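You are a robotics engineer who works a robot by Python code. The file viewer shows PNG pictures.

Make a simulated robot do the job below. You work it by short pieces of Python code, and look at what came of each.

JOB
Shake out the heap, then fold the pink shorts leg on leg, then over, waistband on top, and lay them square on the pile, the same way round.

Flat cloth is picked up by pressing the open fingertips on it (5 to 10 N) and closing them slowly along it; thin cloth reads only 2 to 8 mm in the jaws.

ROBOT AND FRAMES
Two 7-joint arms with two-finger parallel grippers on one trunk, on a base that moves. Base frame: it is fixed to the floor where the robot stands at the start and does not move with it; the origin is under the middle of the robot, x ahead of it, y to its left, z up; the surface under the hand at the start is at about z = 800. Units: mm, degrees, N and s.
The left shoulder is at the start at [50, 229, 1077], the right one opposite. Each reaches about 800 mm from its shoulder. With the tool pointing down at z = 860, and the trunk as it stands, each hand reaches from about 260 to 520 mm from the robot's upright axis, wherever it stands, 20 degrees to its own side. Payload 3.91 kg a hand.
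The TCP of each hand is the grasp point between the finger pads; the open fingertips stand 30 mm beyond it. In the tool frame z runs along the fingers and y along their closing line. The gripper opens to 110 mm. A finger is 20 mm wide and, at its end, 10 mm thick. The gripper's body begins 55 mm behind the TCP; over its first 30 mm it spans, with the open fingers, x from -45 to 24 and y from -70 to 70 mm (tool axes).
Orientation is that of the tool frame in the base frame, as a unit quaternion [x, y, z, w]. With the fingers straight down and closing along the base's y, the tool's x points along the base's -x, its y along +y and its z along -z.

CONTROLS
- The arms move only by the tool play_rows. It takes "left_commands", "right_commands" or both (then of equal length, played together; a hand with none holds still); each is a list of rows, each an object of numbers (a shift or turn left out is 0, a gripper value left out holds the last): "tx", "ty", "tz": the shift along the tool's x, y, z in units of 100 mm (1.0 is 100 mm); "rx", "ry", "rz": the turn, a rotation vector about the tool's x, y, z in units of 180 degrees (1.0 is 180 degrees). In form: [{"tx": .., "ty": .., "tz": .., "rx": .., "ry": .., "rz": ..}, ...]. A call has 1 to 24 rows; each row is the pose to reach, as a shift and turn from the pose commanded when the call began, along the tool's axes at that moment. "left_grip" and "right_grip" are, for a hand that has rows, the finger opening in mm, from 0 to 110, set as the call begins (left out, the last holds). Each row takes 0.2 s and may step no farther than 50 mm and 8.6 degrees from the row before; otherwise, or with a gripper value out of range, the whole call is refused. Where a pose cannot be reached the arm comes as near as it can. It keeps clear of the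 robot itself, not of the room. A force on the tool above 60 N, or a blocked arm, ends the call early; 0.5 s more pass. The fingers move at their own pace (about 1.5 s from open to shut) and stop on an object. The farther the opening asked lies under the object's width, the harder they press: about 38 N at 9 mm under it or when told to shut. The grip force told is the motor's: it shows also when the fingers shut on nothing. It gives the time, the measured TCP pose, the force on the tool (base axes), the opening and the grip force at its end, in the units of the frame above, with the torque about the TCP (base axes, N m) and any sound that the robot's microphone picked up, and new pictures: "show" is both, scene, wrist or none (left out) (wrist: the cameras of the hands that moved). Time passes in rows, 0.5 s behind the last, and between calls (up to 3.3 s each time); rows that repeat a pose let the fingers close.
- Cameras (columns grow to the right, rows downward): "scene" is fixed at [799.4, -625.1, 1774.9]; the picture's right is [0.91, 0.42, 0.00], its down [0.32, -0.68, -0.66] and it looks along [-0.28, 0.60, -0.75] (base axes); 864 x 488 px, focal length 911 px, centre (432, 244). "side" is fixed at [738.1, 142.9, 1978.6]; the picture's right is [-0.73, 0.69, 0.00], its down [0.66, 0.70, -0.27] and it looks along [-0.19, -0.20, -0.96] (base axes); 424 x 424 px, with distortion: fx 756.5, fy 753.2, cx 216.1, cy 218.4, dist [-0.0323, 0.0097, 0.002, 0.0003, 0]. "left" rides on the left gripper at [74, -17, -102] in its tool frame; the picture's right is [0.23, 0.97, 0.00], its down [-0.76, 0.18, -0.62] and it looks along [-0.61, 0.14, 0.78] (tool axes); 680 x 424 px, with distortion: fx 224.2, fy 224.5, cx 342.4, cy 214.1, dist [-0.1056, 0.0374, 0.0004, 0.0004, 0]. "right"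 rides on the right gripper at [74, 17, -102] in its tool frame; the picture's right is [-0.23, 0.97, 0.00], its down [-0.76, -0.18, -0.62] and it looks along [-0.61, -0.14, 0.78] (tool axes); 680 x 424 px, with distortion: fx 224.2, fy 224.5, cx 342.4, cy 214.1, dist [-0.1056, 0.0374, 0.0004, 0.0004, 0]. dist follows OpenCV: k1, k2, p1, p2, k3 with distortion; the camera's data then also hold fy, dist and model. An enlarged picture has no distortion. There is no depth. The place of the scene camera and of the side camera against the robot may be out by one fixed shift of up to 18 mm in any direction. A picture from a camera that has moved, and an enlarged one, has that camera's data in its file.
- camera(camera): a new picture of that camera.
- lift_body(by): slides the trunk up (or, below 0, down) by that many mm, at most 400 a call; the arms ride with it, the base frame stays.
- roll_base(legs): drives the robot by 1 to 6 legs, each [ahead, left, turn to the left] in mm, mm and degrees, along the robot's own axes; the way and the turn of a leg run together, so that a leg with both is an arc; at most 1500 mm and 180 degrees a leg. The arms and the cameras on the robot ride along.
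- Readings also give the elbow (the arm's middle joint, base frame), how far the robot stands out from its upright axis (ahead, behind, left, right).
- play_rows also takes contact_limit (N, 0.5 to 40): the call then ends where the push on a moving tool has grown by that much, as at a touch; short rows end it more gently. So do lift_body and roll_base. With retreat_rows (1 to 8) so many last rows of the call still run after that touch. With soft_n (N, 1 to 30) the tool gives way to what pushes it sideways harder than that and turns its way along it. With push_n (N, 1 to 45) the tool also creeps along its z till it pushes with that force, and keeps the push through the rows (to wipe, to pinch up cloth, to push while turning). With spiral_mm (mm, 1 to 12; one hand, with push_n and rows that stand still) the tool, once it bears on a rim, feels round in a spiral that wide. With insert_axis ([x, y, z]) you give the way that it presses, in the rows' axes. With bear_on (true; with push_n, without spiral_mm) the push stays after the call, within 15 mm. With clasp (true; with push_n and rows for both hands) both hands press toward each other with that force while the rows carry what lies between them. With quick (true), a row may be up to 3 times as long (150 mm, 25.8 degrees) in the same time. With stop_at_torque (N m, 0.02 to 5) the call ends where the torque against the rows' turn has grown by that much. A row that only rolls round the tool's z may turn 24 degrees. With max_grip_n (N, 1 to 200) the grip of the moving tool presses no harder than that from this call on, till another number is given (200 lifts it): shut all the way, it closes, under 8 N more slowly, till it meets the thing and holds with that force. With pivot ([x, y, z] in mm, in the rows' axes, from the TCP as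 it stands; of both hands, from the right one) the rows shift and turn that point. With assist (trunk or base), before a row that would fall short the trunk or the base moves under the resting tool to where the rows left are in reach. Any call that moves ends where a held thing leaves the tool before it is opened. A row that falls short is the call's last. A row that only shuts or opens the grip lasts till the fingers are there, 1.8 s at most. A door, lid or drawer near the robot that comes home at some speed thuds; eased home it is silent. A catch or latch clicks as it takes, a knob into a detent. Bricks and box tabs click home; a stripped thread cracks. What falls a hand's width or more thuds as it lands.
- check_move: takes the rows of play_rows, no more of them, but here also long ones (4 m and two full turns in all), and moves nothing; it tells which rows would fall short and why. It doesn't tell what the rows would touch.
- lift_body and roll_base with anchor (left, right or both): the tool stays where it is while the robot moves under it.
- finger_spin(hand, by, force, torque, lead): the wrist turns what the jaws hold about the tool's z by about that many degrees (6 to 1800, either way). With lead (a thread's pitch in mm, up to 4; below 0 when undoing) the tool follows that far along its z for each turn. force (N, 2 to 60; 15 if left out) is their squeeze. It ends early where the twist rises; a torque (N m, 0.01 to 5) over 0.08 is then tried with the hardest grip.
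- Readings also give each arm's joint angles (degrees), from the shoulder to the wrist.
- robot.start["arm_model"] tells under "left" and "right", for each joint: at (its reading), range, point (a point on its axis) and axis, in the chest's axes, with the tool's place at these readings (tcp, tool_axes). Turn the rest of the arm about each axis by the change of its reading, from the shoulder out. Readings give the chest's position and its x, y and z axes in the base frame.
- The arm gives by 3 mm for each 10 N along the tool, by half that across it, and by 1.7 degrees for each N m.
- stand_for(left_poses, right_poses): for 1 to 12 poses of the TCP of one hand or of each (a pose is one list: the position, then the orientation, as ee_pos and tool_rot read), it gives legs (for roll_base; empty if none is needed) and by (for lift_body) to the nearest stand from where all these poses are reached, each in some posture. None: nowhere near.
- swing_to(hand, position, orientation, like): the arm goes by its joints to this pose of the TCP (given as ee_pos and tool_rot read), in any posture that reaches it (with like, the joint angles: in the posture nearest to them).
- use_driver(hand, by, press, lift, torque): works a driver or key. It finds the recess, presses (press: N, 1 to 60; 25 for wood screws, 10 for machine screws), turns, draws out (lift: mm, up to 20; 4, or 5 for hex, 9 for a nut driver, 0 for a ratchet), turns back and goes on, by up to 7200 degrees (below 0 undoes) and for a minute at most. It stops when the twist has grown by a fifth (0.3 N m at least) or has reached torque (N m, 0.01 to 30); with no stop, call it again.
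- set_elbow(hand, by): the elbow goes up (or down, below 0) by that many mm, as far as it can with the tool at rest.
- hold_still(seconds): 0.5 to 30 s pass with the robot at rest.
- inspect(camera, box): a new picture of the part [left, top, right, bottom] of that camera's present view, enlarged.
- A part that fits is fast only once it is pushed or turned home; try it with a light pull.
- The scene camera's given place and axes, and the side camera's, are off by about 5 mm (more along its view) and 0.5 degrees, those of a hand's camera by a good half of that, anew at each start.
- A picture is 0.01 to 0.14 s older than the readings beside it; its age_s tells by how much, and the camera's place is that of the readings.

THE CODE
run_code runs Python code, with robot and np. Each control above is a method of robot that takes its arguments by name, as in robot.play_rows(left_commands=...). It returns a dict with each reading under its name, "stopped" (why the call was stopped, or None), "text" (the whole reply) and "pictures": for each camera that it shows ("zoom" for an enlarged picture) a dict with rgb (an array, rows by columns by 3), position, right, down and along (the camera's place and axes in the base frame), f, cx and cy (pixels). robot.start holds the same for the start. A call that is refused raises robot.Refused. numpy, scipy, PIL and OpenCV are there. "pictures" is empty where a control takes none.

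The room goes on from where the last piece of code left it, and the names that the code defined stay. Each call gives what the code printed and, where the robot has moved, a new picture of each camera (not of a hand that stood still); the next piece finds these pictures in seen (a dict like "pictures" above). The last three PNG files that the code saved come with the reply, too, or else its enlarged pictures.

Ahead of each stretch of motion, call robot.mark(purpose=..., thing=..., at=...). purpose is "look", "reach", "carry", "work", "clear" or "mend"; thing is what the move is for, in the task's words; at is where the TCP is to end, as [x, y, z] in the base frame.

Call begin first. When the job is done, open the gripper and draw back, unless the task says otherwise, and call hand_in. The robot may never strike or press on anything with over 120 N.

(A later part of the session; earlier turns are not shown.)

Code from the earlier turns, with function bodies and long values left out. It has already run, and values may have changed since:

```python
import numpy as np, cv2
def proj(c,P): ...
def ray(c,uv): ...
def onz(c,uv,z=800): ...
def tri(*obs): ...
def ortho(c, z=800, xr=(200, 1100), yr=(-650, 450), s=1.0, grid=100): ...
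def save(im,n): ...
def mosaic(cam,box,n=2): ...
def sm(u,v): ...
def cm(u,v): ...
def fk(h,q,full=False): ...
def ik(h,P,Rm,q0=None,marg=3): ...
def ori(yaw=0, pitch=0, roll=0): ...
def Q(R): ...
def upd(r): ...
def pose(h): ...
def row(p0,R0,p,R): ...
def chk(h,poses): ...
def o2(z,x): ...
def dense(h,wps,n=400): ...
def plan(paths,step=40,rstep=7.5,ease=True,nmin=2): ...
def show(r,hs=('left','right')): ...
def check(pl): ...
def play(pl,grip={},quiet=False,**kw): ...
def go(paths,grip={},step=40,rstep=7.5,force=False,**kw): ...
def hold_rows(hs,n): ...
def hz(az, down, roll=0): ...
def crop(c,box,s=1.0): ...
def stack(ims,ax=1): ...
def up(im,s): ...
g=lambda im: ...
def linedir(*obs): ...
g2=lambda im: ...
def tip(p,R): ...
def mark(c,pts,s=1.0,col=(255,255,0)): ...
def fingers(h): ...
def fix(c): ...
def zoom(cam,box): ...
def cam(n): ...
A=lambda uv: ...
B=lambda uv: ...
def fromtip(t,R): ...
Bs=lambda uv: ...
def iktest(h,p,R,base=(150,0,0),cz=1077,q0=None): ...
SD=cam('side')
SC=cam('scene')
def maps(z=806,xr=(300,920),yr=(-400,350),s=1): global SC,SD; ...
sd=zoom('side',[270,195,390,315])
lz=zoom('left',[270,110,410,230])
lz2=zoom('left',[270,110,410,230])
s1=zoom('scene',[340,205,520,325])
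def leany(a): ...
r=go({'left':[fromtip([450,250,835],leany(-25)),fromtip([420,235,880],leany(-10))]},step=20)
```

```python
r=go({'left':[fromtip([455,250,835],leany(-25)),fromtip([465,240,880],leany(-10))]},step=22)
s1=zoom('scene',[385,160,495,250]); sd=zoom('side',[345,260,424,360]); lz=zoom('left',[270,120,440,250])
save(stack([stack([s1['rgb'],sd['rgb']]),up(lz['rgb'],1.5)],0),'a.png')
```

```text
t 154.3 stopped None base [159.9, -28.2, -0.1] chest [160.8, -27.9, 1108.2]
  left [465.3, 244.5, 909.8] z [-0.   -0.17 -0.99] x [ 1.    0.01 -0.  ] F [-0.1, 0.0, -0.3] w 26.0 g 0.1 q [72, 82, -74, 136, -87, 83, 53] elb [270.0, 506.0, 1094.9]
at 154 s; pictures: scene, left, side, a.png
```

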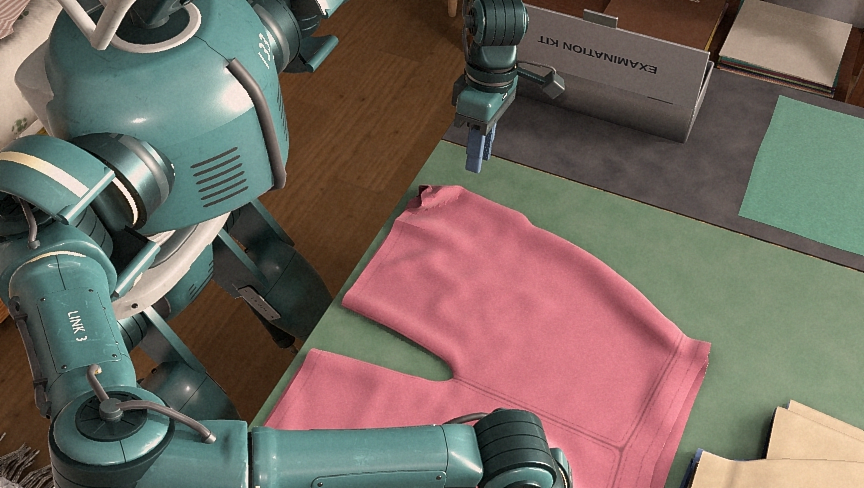

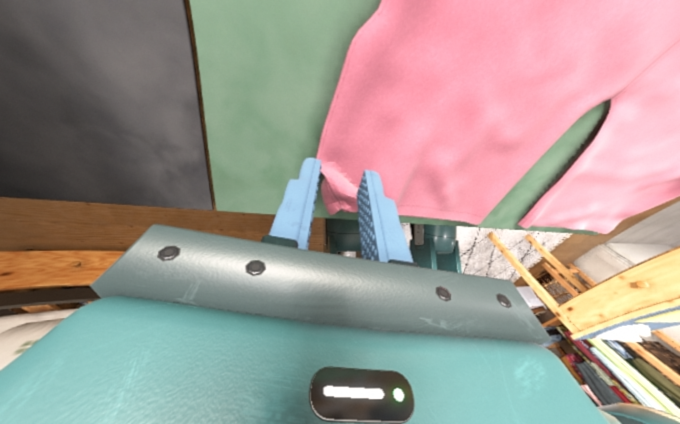

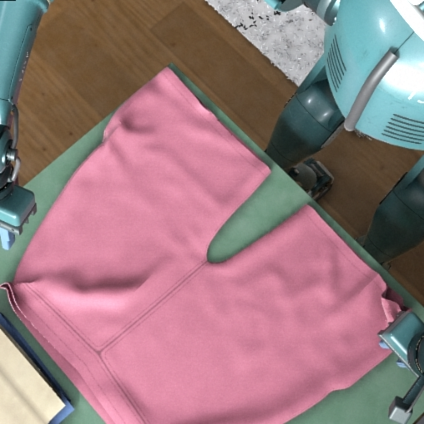

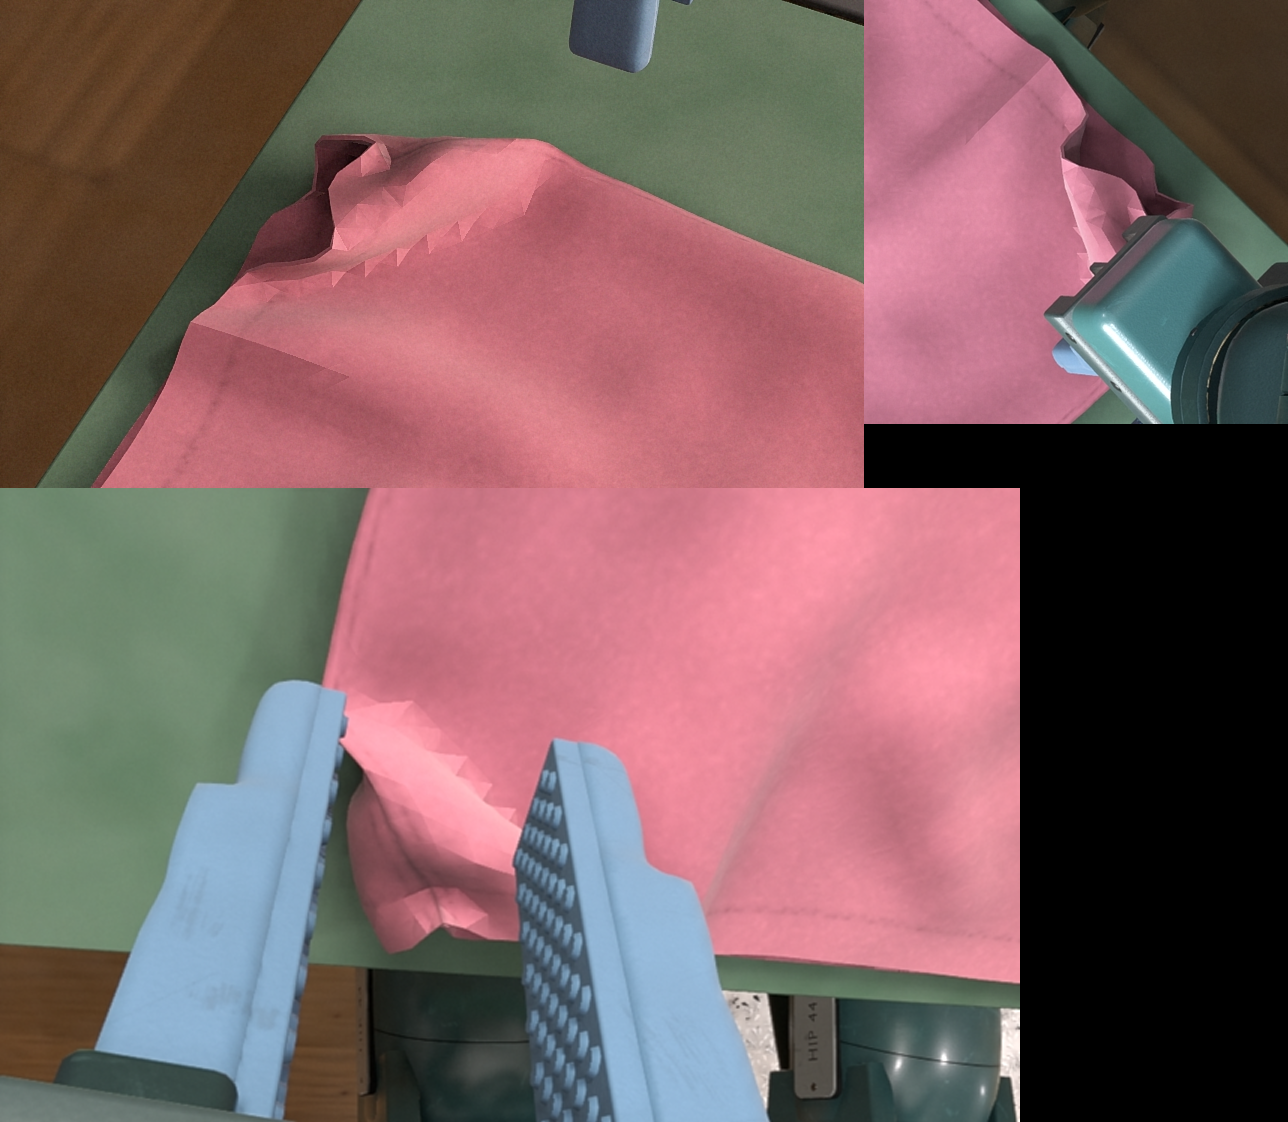

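```python
MAP0=maps(z=810); SD_flat=SD; SC_flat=SC
for nm,b,cz,L,Rr in [('pick',(625,-690,90),1050,([405,-345,805],hz(0,90)),([815,-248,805],ori(0))),
                     ('top',(625,-690,90),1050,([405,-128,1070],leany(20)),([815,-128,970],o2([0,.15,-1],[-1,0,0]))),
                     ('place',(625,-560,90),1050,([405,225,822],leany(42)),([815,122,822],o2([0,.3,-1],[-1,0,0])))]:
    print(nm,iktest('left',*fromtip(*L),b,cz),iktest('right',*fromtip(*Rr),b,cz))
robot.mark(purpose='reach',thing='pink shorts: right side seam at hem and waistband',at=[405,-345,836])
r=go({'left':[([505,192,960],hz(-90,90))],'right':[([605,-218,960],hz(90,90))]},grip={'left':56,'right':56})
r=upd(robot.roll_base(legs=[[-110,-330,0],[0,-520,90]])); show(r)
```

```text
pick ([77, 61, -81, 130, -96, 92, -22], np.float64(0.0), 'elb', [135.0, -476.0, 1015.0]) ([107, 43, -117, 107, -82, 72, -30], np.float64(0.0), 'elb', [1053.0, -410.0, 1113.0])
top ([108, 37, -75, 80, -94, 103, -48], np.float64(0.0), 'elb', [223.0, -396.0, 1135.0]) ([116, 32, -107, 78, -74, 87, -47], np.float64(0.0), 'elb', [1004.0, -393.0, 1165.0])
place ([84, 17, -92, 37, -109, 45, -62], np.float64(0.0), 'elb', [323.0, -209.0, 1020.0]) ([97, 19, -111, 50, -81, 65, -60], np.float64(0.0), 'elb', [937.0, -212.0, 1079.0])
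t 157.5 stopped None base [159.9, -28.2, -0.1] chest [160.8, -28.3, 1106.1]
  left [504.5, 192.6, 960.6] z [ 0. -0. -1.] x [-0. -1. -0.] F [0.0, 0.1, 0.0] w 56.0 g 0.1 q [85, 61, -74, 130, -85, 100, -21] elb [380.0, 461.2, 1096.0]
  right [604.7, -217.4, 959.4] z [ 0.01 -0.   -1.  ] x [ 0.01  1.   -0.  ] F [0.0, -0.2, 0.1] w 56.4 g 0.0 q [114, 44, -112, 106, -75, 80, -32] elb [430.1, -458.1, 1195.1]
t 163.3 stopped stopped in leg 1: the robot was blocked (the scanner: something stands in the base's way); the commanded pose is now the measured one base [121.0, -143.1, -0.1] chest [121.7, -143.2, 1105.9]
  left [465.9, 76.3, 959.7] z [ 0. -0. -1.] x [-0. -1. -0.] F [0.1, 0.0, 0.2] w 56.0 g 0.1 q [85, 60, -75, 130, -85, 100, -21] elb [343.0, 345.1, 1095.9]
  right [565.3, -333.8, 959.3] z [ 0.01 -0.   -1.  ] x [ 0.01  1.   -0.  ] F [0.2, -0.1, 0.3] w 56.4 g 0.0 q [114, 44, -112, 106, -75, 80, -32] elb [389.9, -574.0, 1194.9]
at 163 s; pictures: scene, right, left, side
```

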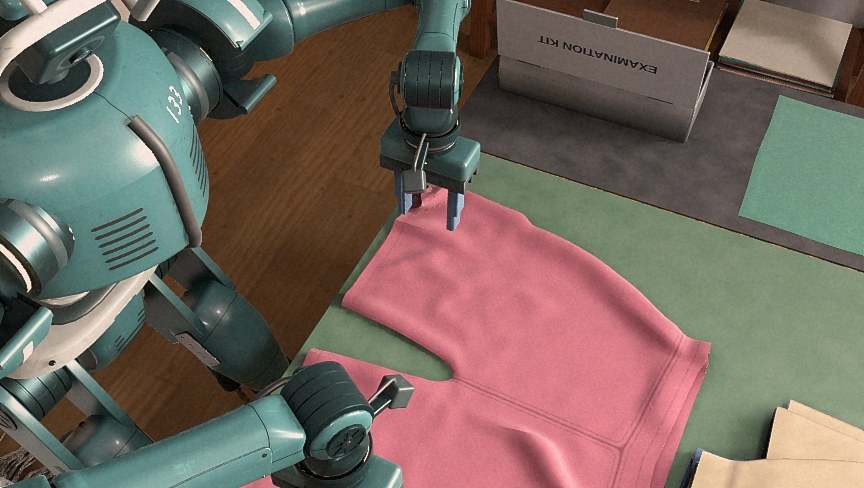

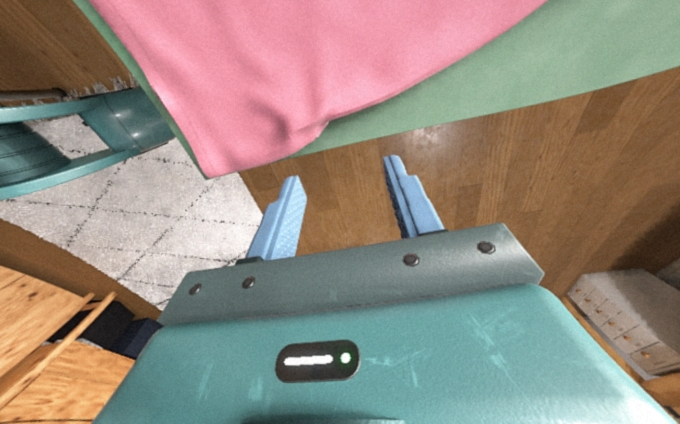

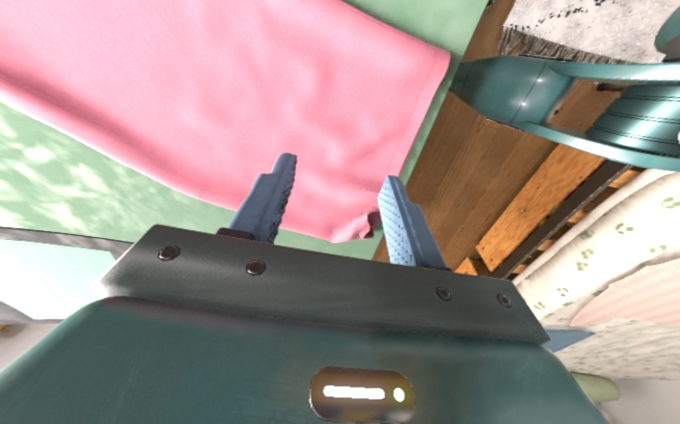

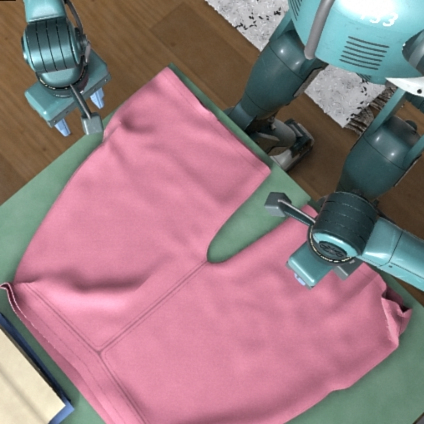

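```python
r=upd(robot.roll_base(legs=[[-130,-150,0],[0,-628,90],[0,-250,0]])); show(r); print(r['stands out'])
```

```text
t 173.3 stopped None base [645.2, -682.0, 91.0] chest [637.3, -682.8, 1105.9]
  left [411.8, -342.6, 959.8] z [-0.  0. -1.] x [1.   0.02 0.  ] F [-0.1, 0.0, 0.1] w 56.0 g 0.0 q [85, 60, -75, 130, -85, 100, -21] elb [145.2, -471.0, 1095.9]
  right [819.7, -235.8, 959.3] z [-0.    0.01 -1.  ] x [-1.   -0.01 -0.  ] F [0.2, 0.1, 0.3] w 56.4 g 0.0 q [114, 44, -112, 106, -75, 80, -32] elb [1062.9, -407.1, 1195.0]
  ! cut short: leg 2
[500.0, 300.0, 550.0, 500.0]
at 173 s; pictures: scene, right, left, side
```

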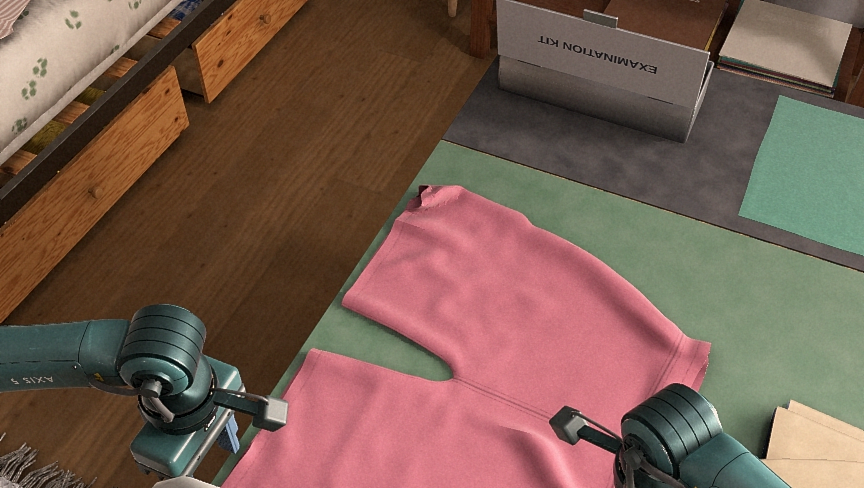

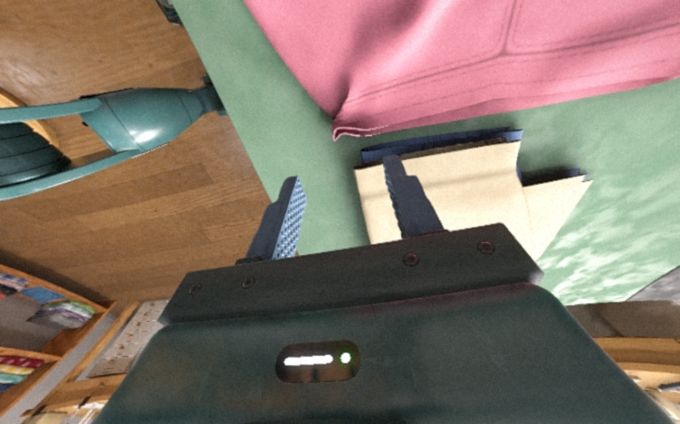

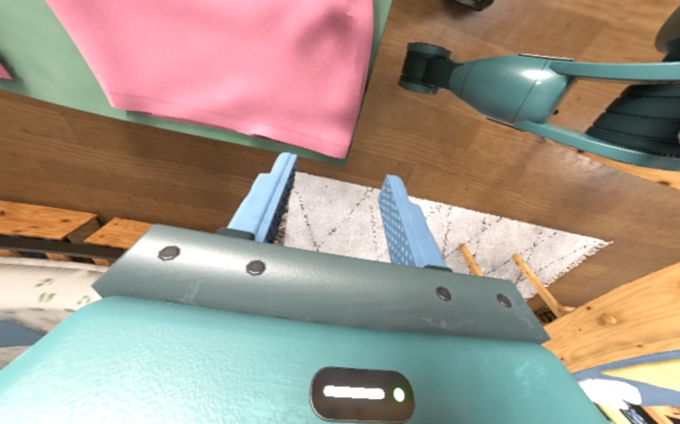

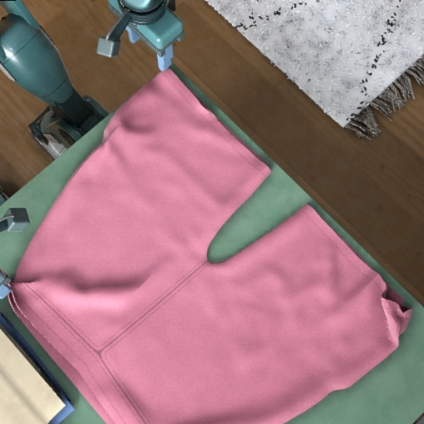

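```python
print([l for l in r['text'].split('\n') if 'cut' in l or 'leg' in l])
lz=zoom('left',[210,20,410,190]); rz=zoom('right',[270,40,420,170]); R6=cam('right')
save(np.hstack([ortho(lz,z=805,xr=(340,520),yr=(-400,-240),s=3.5,grid=20),ortho(rz,z=815,xr=(720,900),yr=(-320,-160),s=3.5,grid=20)]),'a.png')
sd=zoom('side',[0,250,80,330])
save(stack([up(rz['rgb'],1.3),up(sd['rgb'],1.3)]),'b.png')
save(ortho(R6,z=836,xr=(820,1220),yr=(-300,120),s=2,grid=50),'c.png')
```

```text
['cut short: leg 2']
at 173 s; pictures: a.png, b.png, c.png
```

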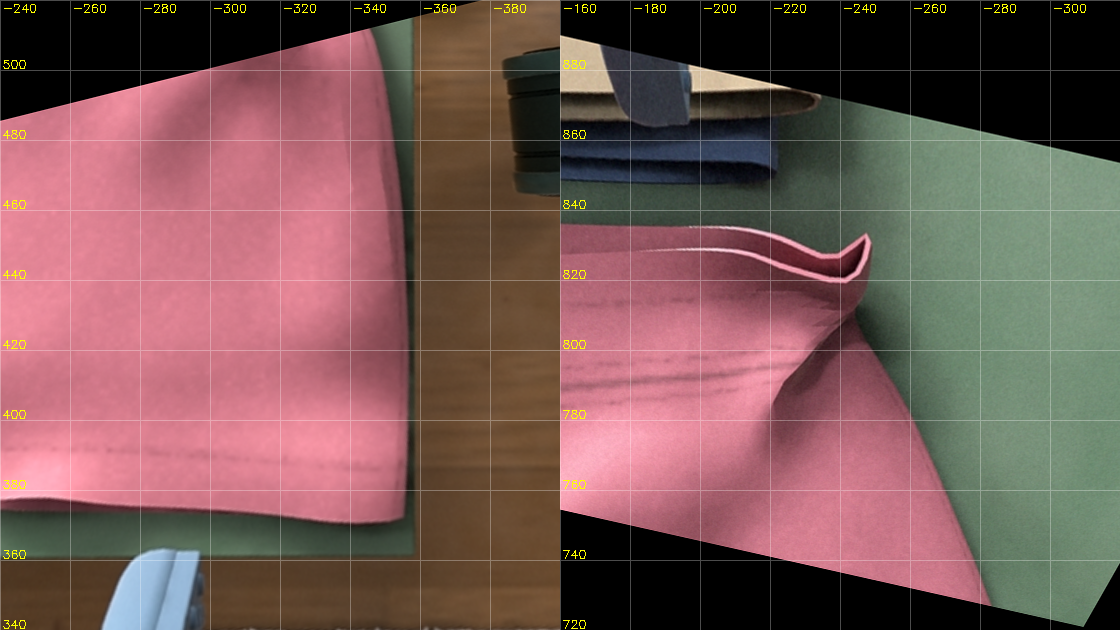

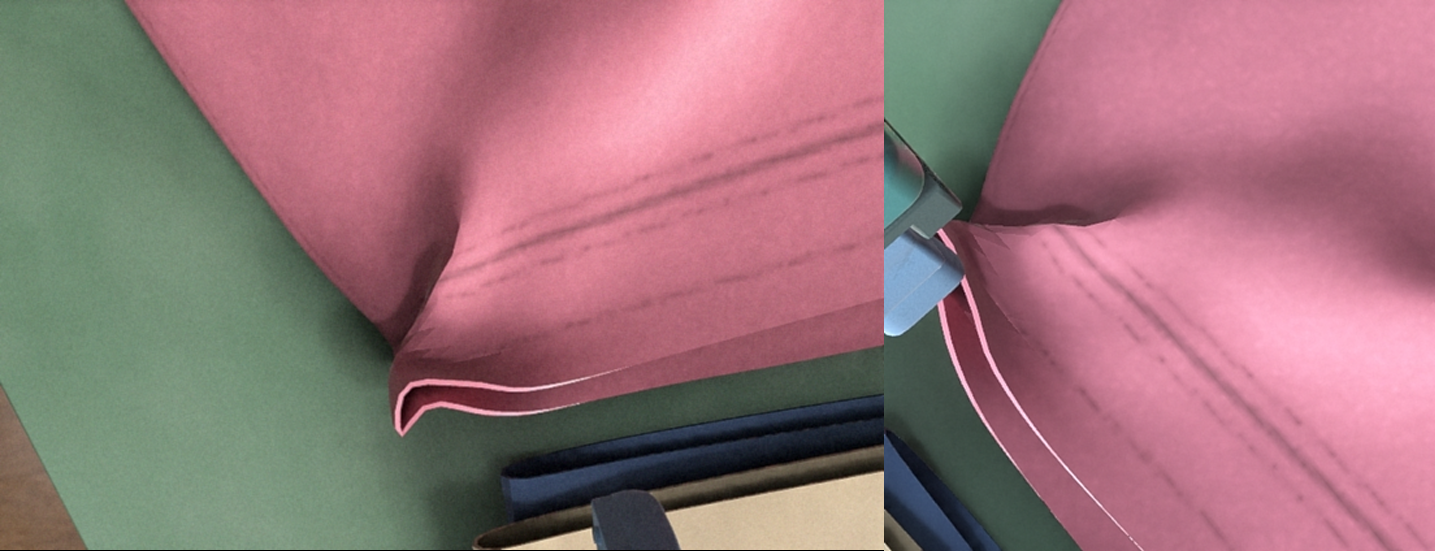

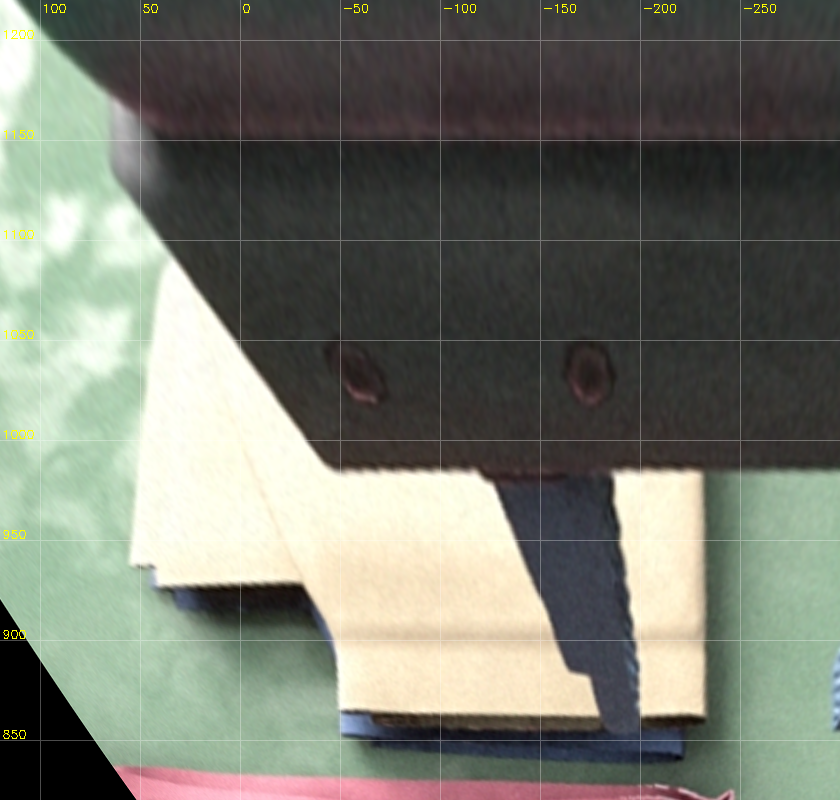

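```python
RL=hz(0,90); RR=ori(0)
r=go({'left':[([400,-348,880],RL),([397,-349,841],RL)],'right':[([810,-240,880],RR),([812,-241,843],RR)]},grip={'left':50,'right':50},step=25)
r=upd(robot.play_rows(**hold_rows(['left','right'],5),push_n=5)); show(r)
a1=zoom('left',[270,110,410,230]); a2=zoom('right',[270,110,410,230])
r=upd(robot.play_rows(**hold_rows(['left','right'],7),left_grip=0,right_grip=0,push_n=5)); show(r)
b1=zoom('left',[270,110,410,230]); b2=zoom('right',[270,110,410,230])
save(stack([stack([a1['rgb'],a2['rgb']]),stack([b1['rgb'],b2['rgb']])],0),'a.png')
```

```text
t 174.9 stopped None base [645.4, -682.0, 91.0] chest [637.7, -682.7, 1104.9]
  left [397.3, -349.1, 841.3] z [ 0.  0. -1.] x [1. 0. 0.] F [0.1, 0.1, 0.2] w 50.0 g 0.1 q [70, 64, -83, 129, -104, 87, -26] elb [135.9, -496.1, 1054.2]
  right [812.4, -241.2, 842.9] z [ 0.    0.01 -1.  ] x [-1.  0. -0.] F [0.1, 0.1, 0.4] w 50.4 g 0.0 q [102, 41, -119, 106, -87, 67, -26] elb [1051.0, -384.2, 1146.8]
t 176.3 stopped None base [645.4, -682.0, 91.0] chest [637.8, -683.6, 1105.3]
  left [397.1, -349.3, 834.5] z [-0.  0. -1.] x [1. 0. 0.] F [-0.4, -0.6, 4.8] w 50.0 g 0.0 q [69, 64, -84, 129, -106, 86, -26] elb [135.9, -495.9, 1052.0]
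  right [812.6, -240.7, 836.6] z [-0.  0. -1.] x [-1.  0.  0.] F [0.9, -0.4, 5.4] w 50.4 g 0.1 q [101, 41, -119, 106, -87, 67, -27] elb [1051.1, -382.0, 1143.1]
t 178.8 stopped None base [645.4, -682.0, 91.0] chest [637.8, -683.5, 1105.2]
  left [397.0, -349.4, 834.6] z [-0.  0. -1.] x [1. 0. 0.] F [-0.4, -0.5, 5.3] w 2.4 g 37.9 q [69, 64, -84, 129, -106, 86, -26] elb [136.0, -495.9, 1051.0]
  right [812.3, -240.2, 837.1] z [-0.  0. -1.] x [-1.  0.  0.] F [0.1, 1.6, 4.7] w 4.8 g 37.6 q [101, 41, -119, 106, -88, 67, -26] elb [1050.9, -383.0, 1142.9]
at 179 s; pictures: scene, right, left, side, a.png
```

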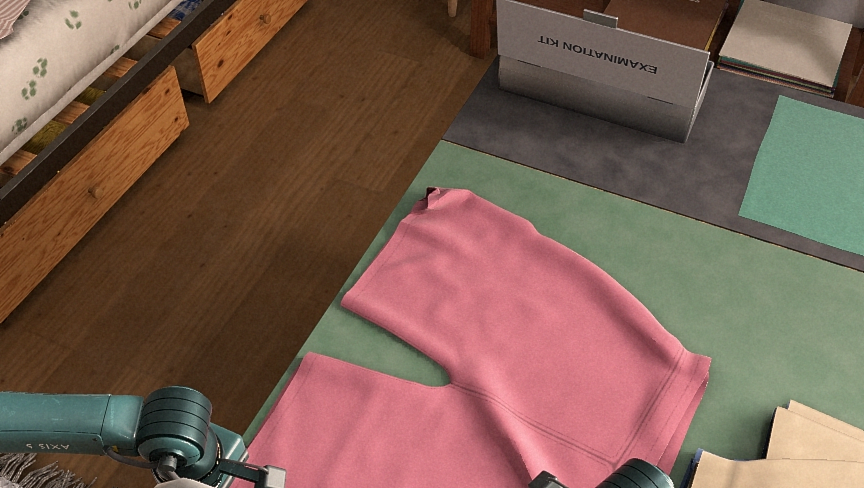

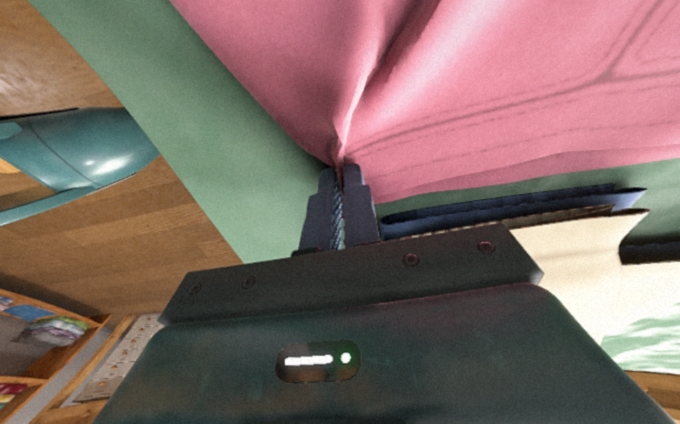

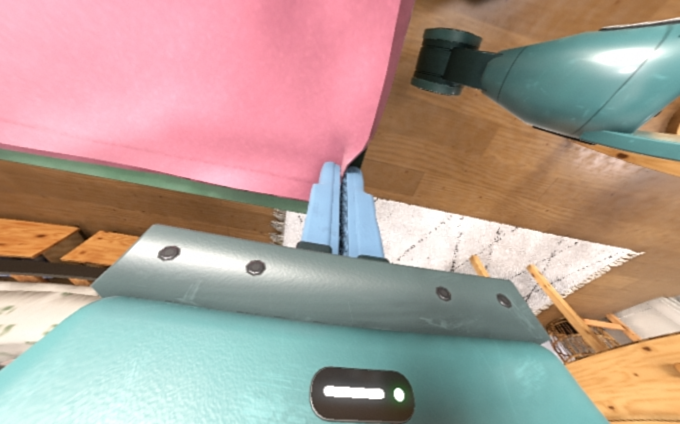

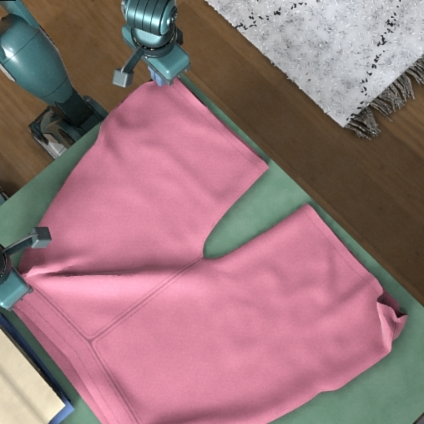

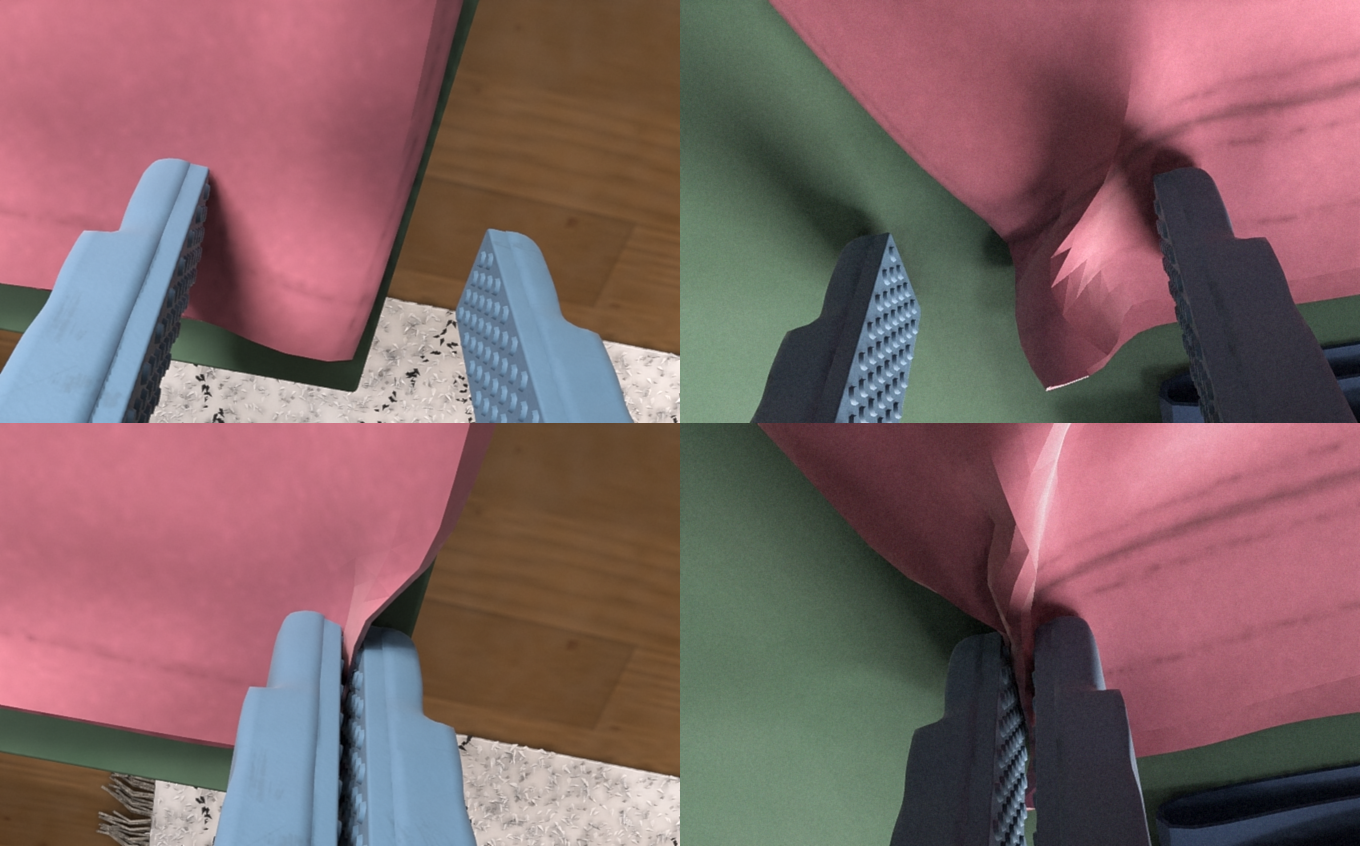

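```python
save(maps(z=810),'a.png')
s1=zoom('scene',[640,320,740,420]); s2=zoom('scene',[385,160,545,260])
save(np.hstack([ortho(s1,z=810,xr=(740,880),yr=(20,180),s=3.5,grid=20),ortho(s2,z=810,xr=(360,500),yr=(120,280),s=3.5,grid=20)]),'b.png')
```

```text
at 179 s; pictures: a.png, b.png
```

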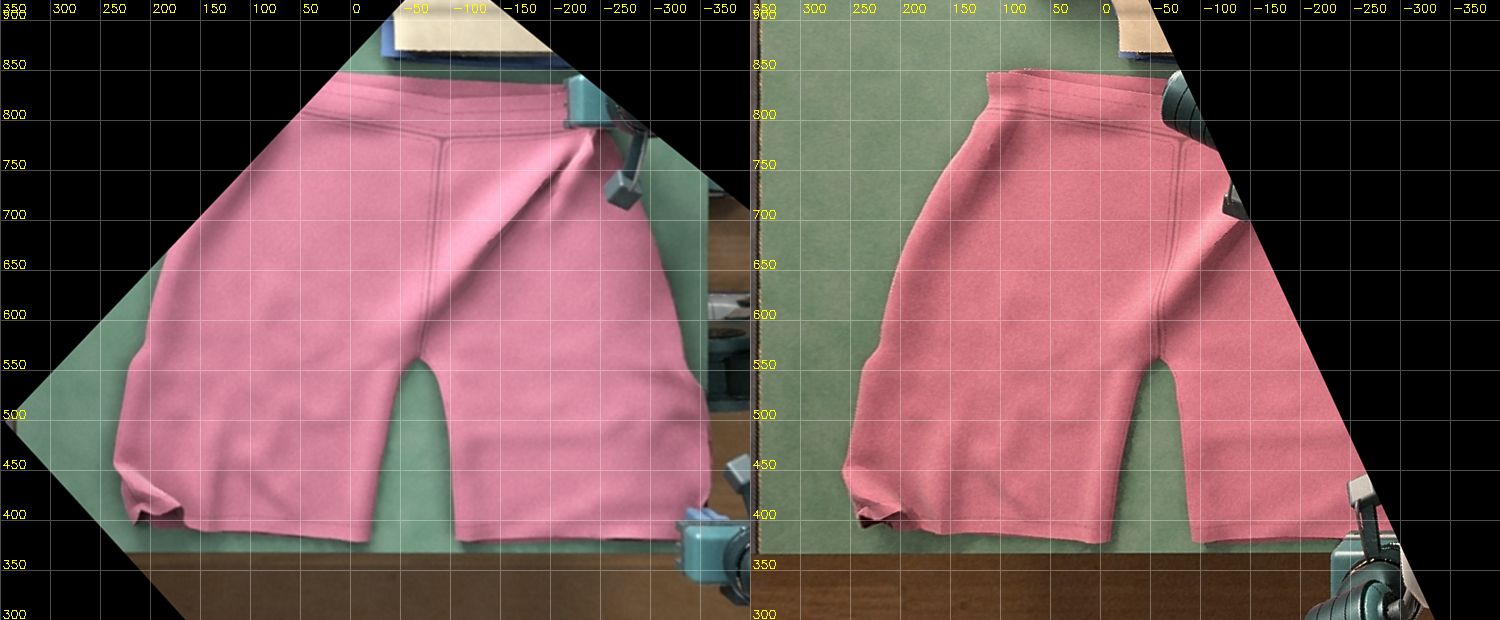

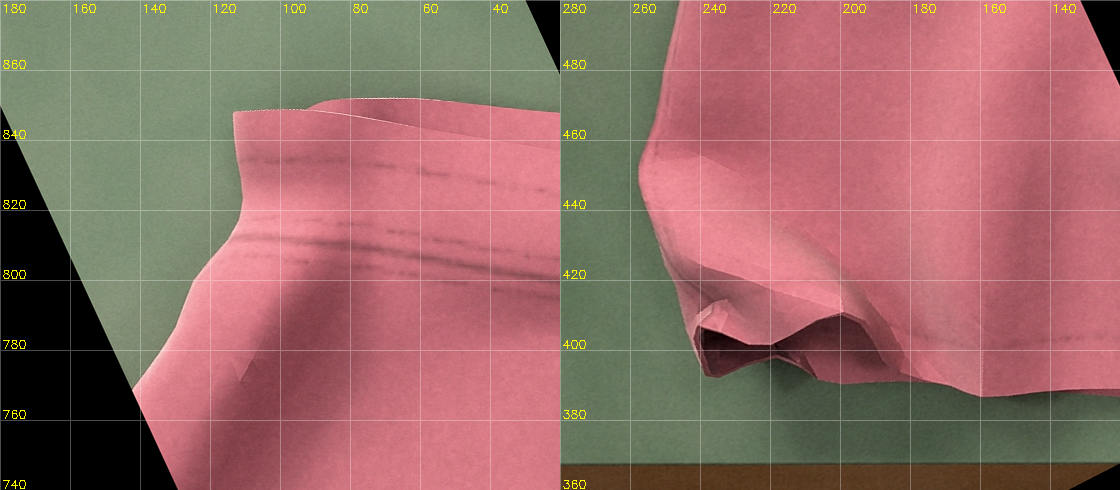

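```python
def leanR(a): return o2([0,np.sin(np.radians(a)),-np.cos(np.radians(a))],[-1,0,0])
robot.mark(purpose='work',thing='pink shorts: fold leg on leg',at=[419,202,842])
paths={'left':[fromtip([397,-335,850],leany(0)),fromtip([399,-240,965],leany(8)),fromtip([402,-127,1070],leany(15))],
       'right':[fromtip([812,-234,835],leanR(0)),fromtip([812,-198,890],leanR(0)),fromtip([812,-152,940],leanR(0))]}
pl=plan(paths,step=28); print([int(np.linalg.norm(tip(*a)-tip(*b))) for a,b in zip(pl['left'],pl['right'])]); c=check(pl); print(c)
print(iktest('left',*fromtip([419,222,820],leany(43)),(650,-553,91),1105),iktest('right',*fromtip([824,75,820],leanR(0)),(650,-553,91),1105))
if 'every row' in c:
    r=play(pl)
```

```text
[428, 427, 426, 424, 423, 422, 421, 421, 422, 423, 425, 427, 429, 430]
every row is in reach
([77, 17, -86, 36, -117, 40, -61], np.float64(0.0), 'elb', [344.0, -214.0, 1037.0]) ([91, 16, -109, 44, -76, 77, -63], np.float64(0.0), 'elb', [941.0, -195.0, 1101.0])
t 182.2 stopped None base [645.4, -682.0, 91.0] chest [637.7, -682.8, 1105.4]
  left [402.9, -133.6, 1096.2] z [ 0.    0.26 -0.97] x [ 1.   -0.01 -0.  ] F [0.4, -0.1, -0.6] w 2.4 g 37.7 q [99, 39, -71, 82, -97, 104, -49] elb [225.9, -388.8, 1150.8]
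  right [811.1, -152.2, 967.1] z [ 0.   -0.01 -1.  ] x [-1.   -0.01 -0.  ] F [-0.4, 0.5, -0.4] w 4.8 g 37.8 q [109, 33, -110, 83, -72, 84, -44] elb [1015.1, -368.9, 1188.0]
at 182 s; pictures: scene, right, left, side
```

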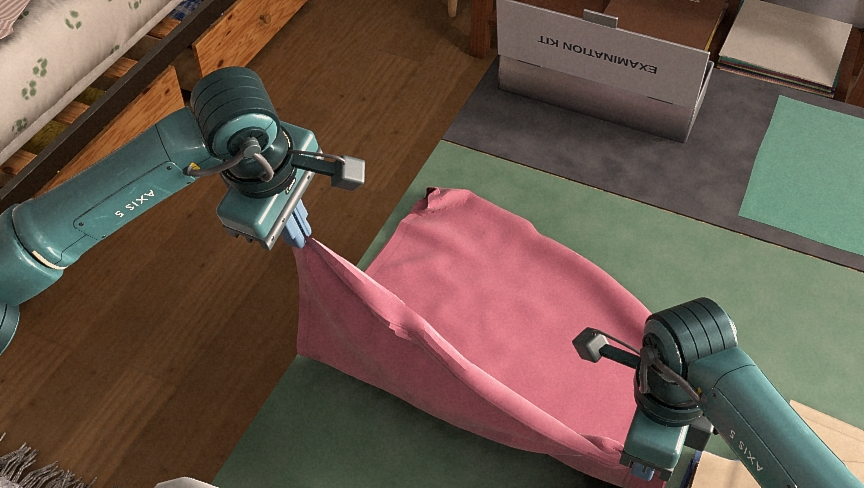

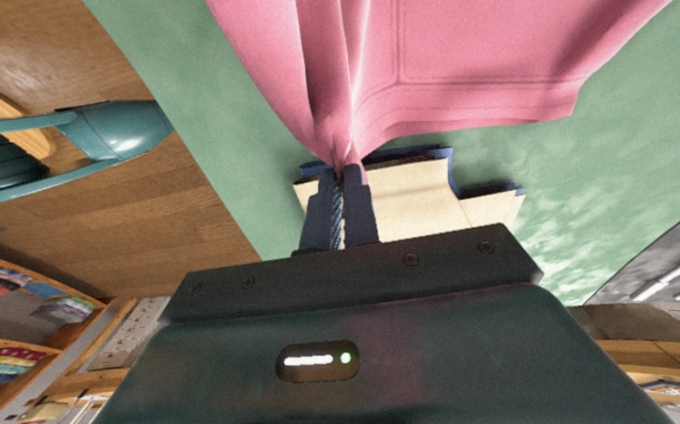

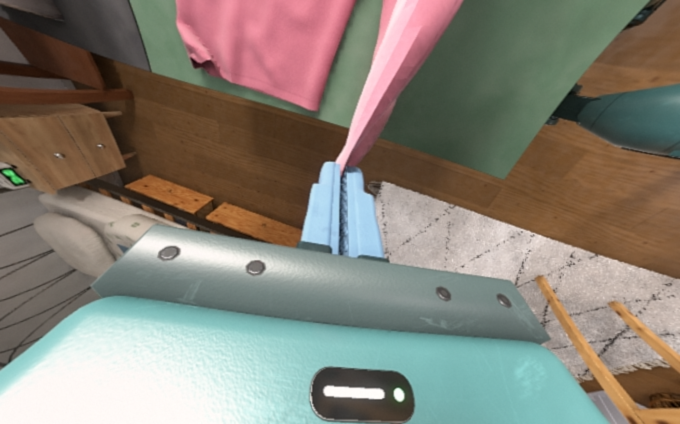

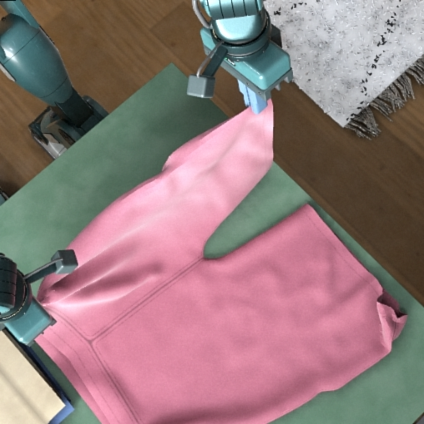

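```python
r=upd(robot.roll_base(legs=[[126,-12,0]])); show(r)
print(tip(*pose('left')),tip(*pose('right')))
for a in (34,38,42):
    paths={'left':[fromtip([415,110,965],leany(26)),fromtip([418,205,850],leany(a))],
       'right':[fromtip([823,22,900],leanR(0)),fromtip([824,66,845],leanR(0))]}
    pl=plan(paths,step=26); c=check(pl); c2=chk('left',[fromtip([419,226,820],leany(a))]); print(a,c,c2)
    if 'every row' in c and 'every row' in c2: break
if 'every row' in c and not r['stopped']:
    r=play(pl)
    save(maps(z=815),'a.png')
```

```text
t 184.4 stopped None base [647.5, -559.6, 91.3] chest [647.0, -557.0, 1105.2]
  left [410.9, -8.4, 1095.7] z [ 0.    0.26 -0.97] x [ 1. -0. -0.] F [0.7, -0.1, -0.5] w 2.4 g 37.9 q [99, 39, -71, 82, -97, 104, -49] elb [233.9, -264.0, 1150.9]
  right [819.7, -26.4, 966.6] z [ 0.   -0.01 -1.  ] x [-1.   -0.01 -0.  ] F [-0.5, 0.4, -0.2] w 4.8 g 37.6 q [109, 33, -110, 83, -72, 83, -44] elb [1024.1, -243.2, 1187.0]
[ 4.10915585e+02 -6.69882753e-01  1.06671302e+03] [819.76095799 -26.63975209 936.60101997]
34 every row is in reach left hand would fall short: row 1 (row 1: the arm is stretched; short by 17.0 mm and 1.0 degrees; no clear posture reaches the last pose from here; it does with the base 100.0 mm ahead and 0.0 to the left; with assist the robot looks for a place from which the rows are in reach)
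38 every row is in reach every row is in reach
t 187.9 stopped None base [647.6, -559.1, 91.3] chest [646.9, -556.9, 1105.2]
  left [418.3, 186.1, 873.4] z [ 0.    0.62 -0.78] x [ 1. -0.  0.] F [0.3, -0.6, 0.3] w 2.4 g 38.2 q [78, 19, -78, 41, -119, 51, -63] elb [331.1, -218.0, 1045.7]
  right [823.5, 66.1, 875.3] z [-0. -0. -1.] x [-1.  0.  0.] F [-0.6, 0.2, 0.2] w 4.8 g 37.8 q [94, 18, -110, 48, -74, 79, -61] elb [949.0, -202.0, 1118.9]
at 188 s; pictures: scene, right, left, side, a.png
```

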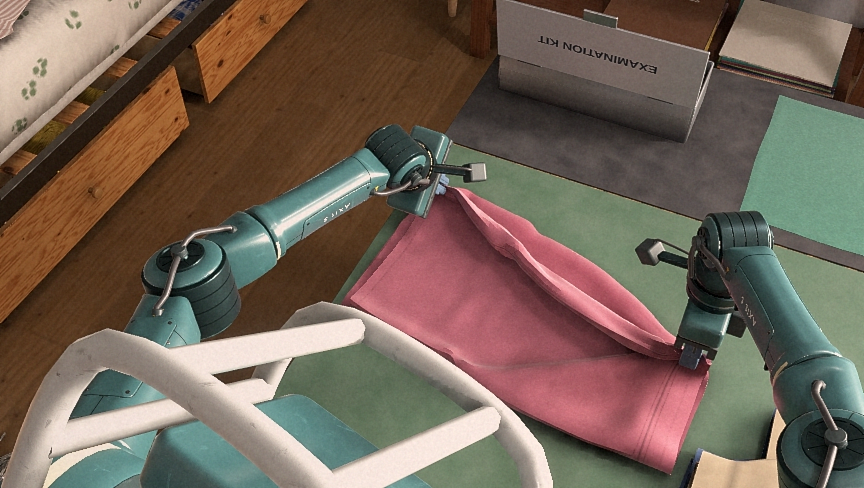

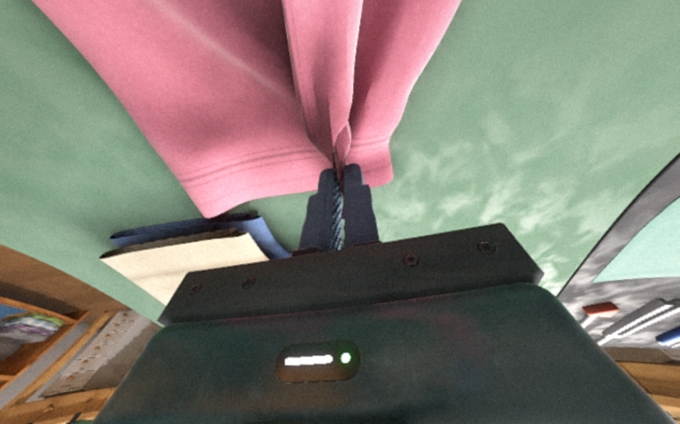

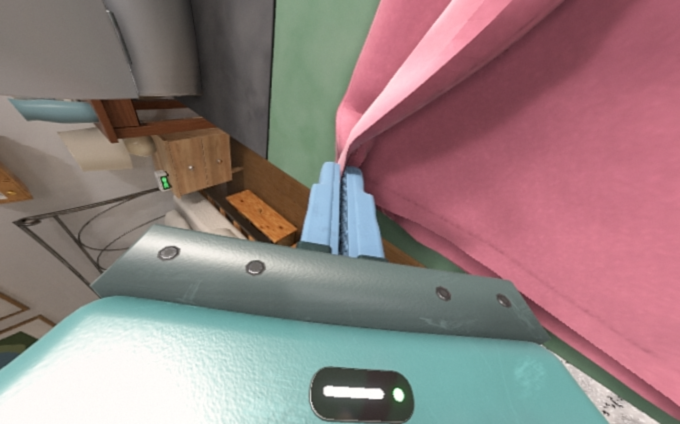

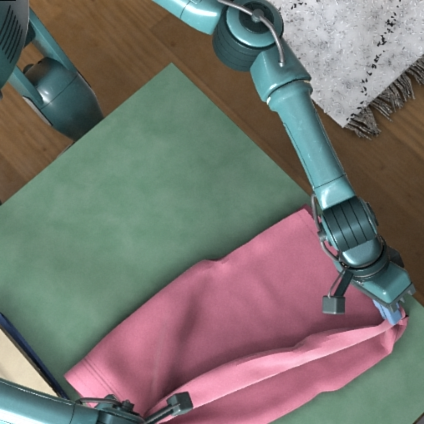

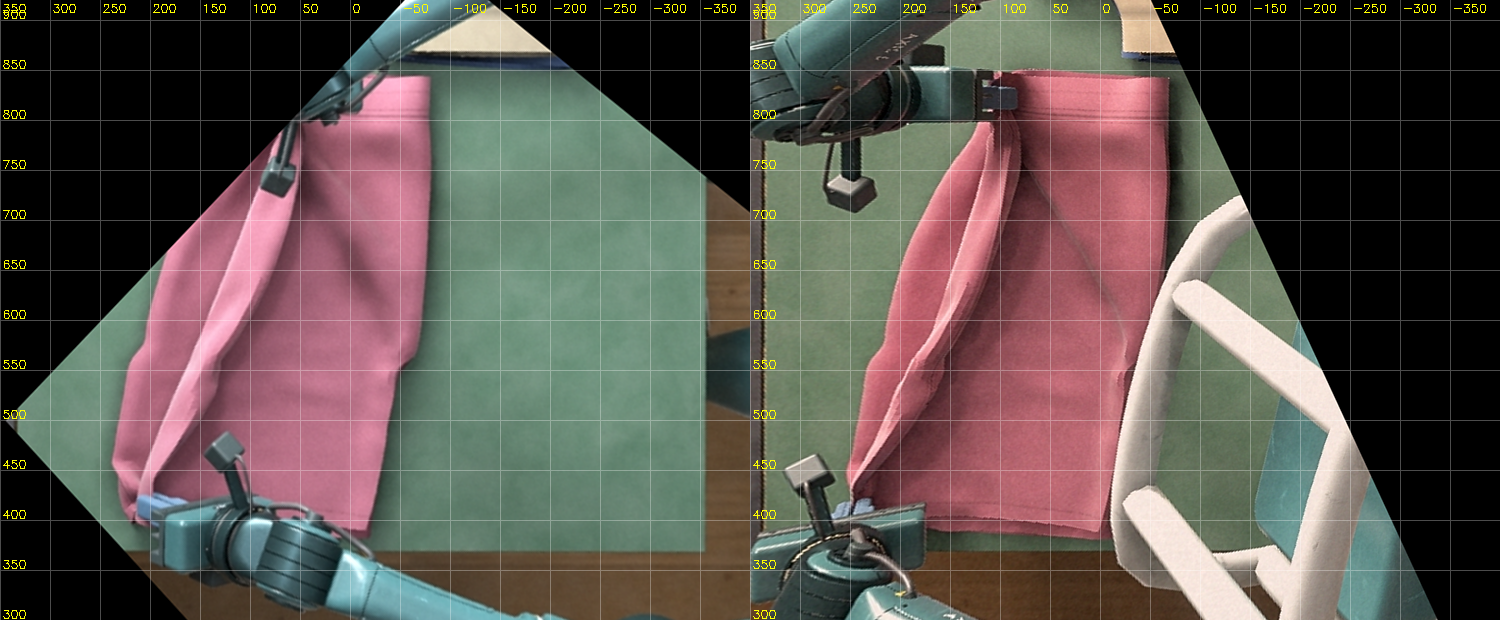

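```python
s1=zoom('scene',[430,170,730,380]); sd=zoom('side',[150,290,424,424]); rz=zoom('right',[250,0,470,200])
save(up(s1['rgb'],1.4),'a.png'); save(stack([up(rz['rgb'],1.2),up(sd['rgb'],1.5)]),'b.png')
```

```text
at 188 s; pictures: a.png, b.png
```

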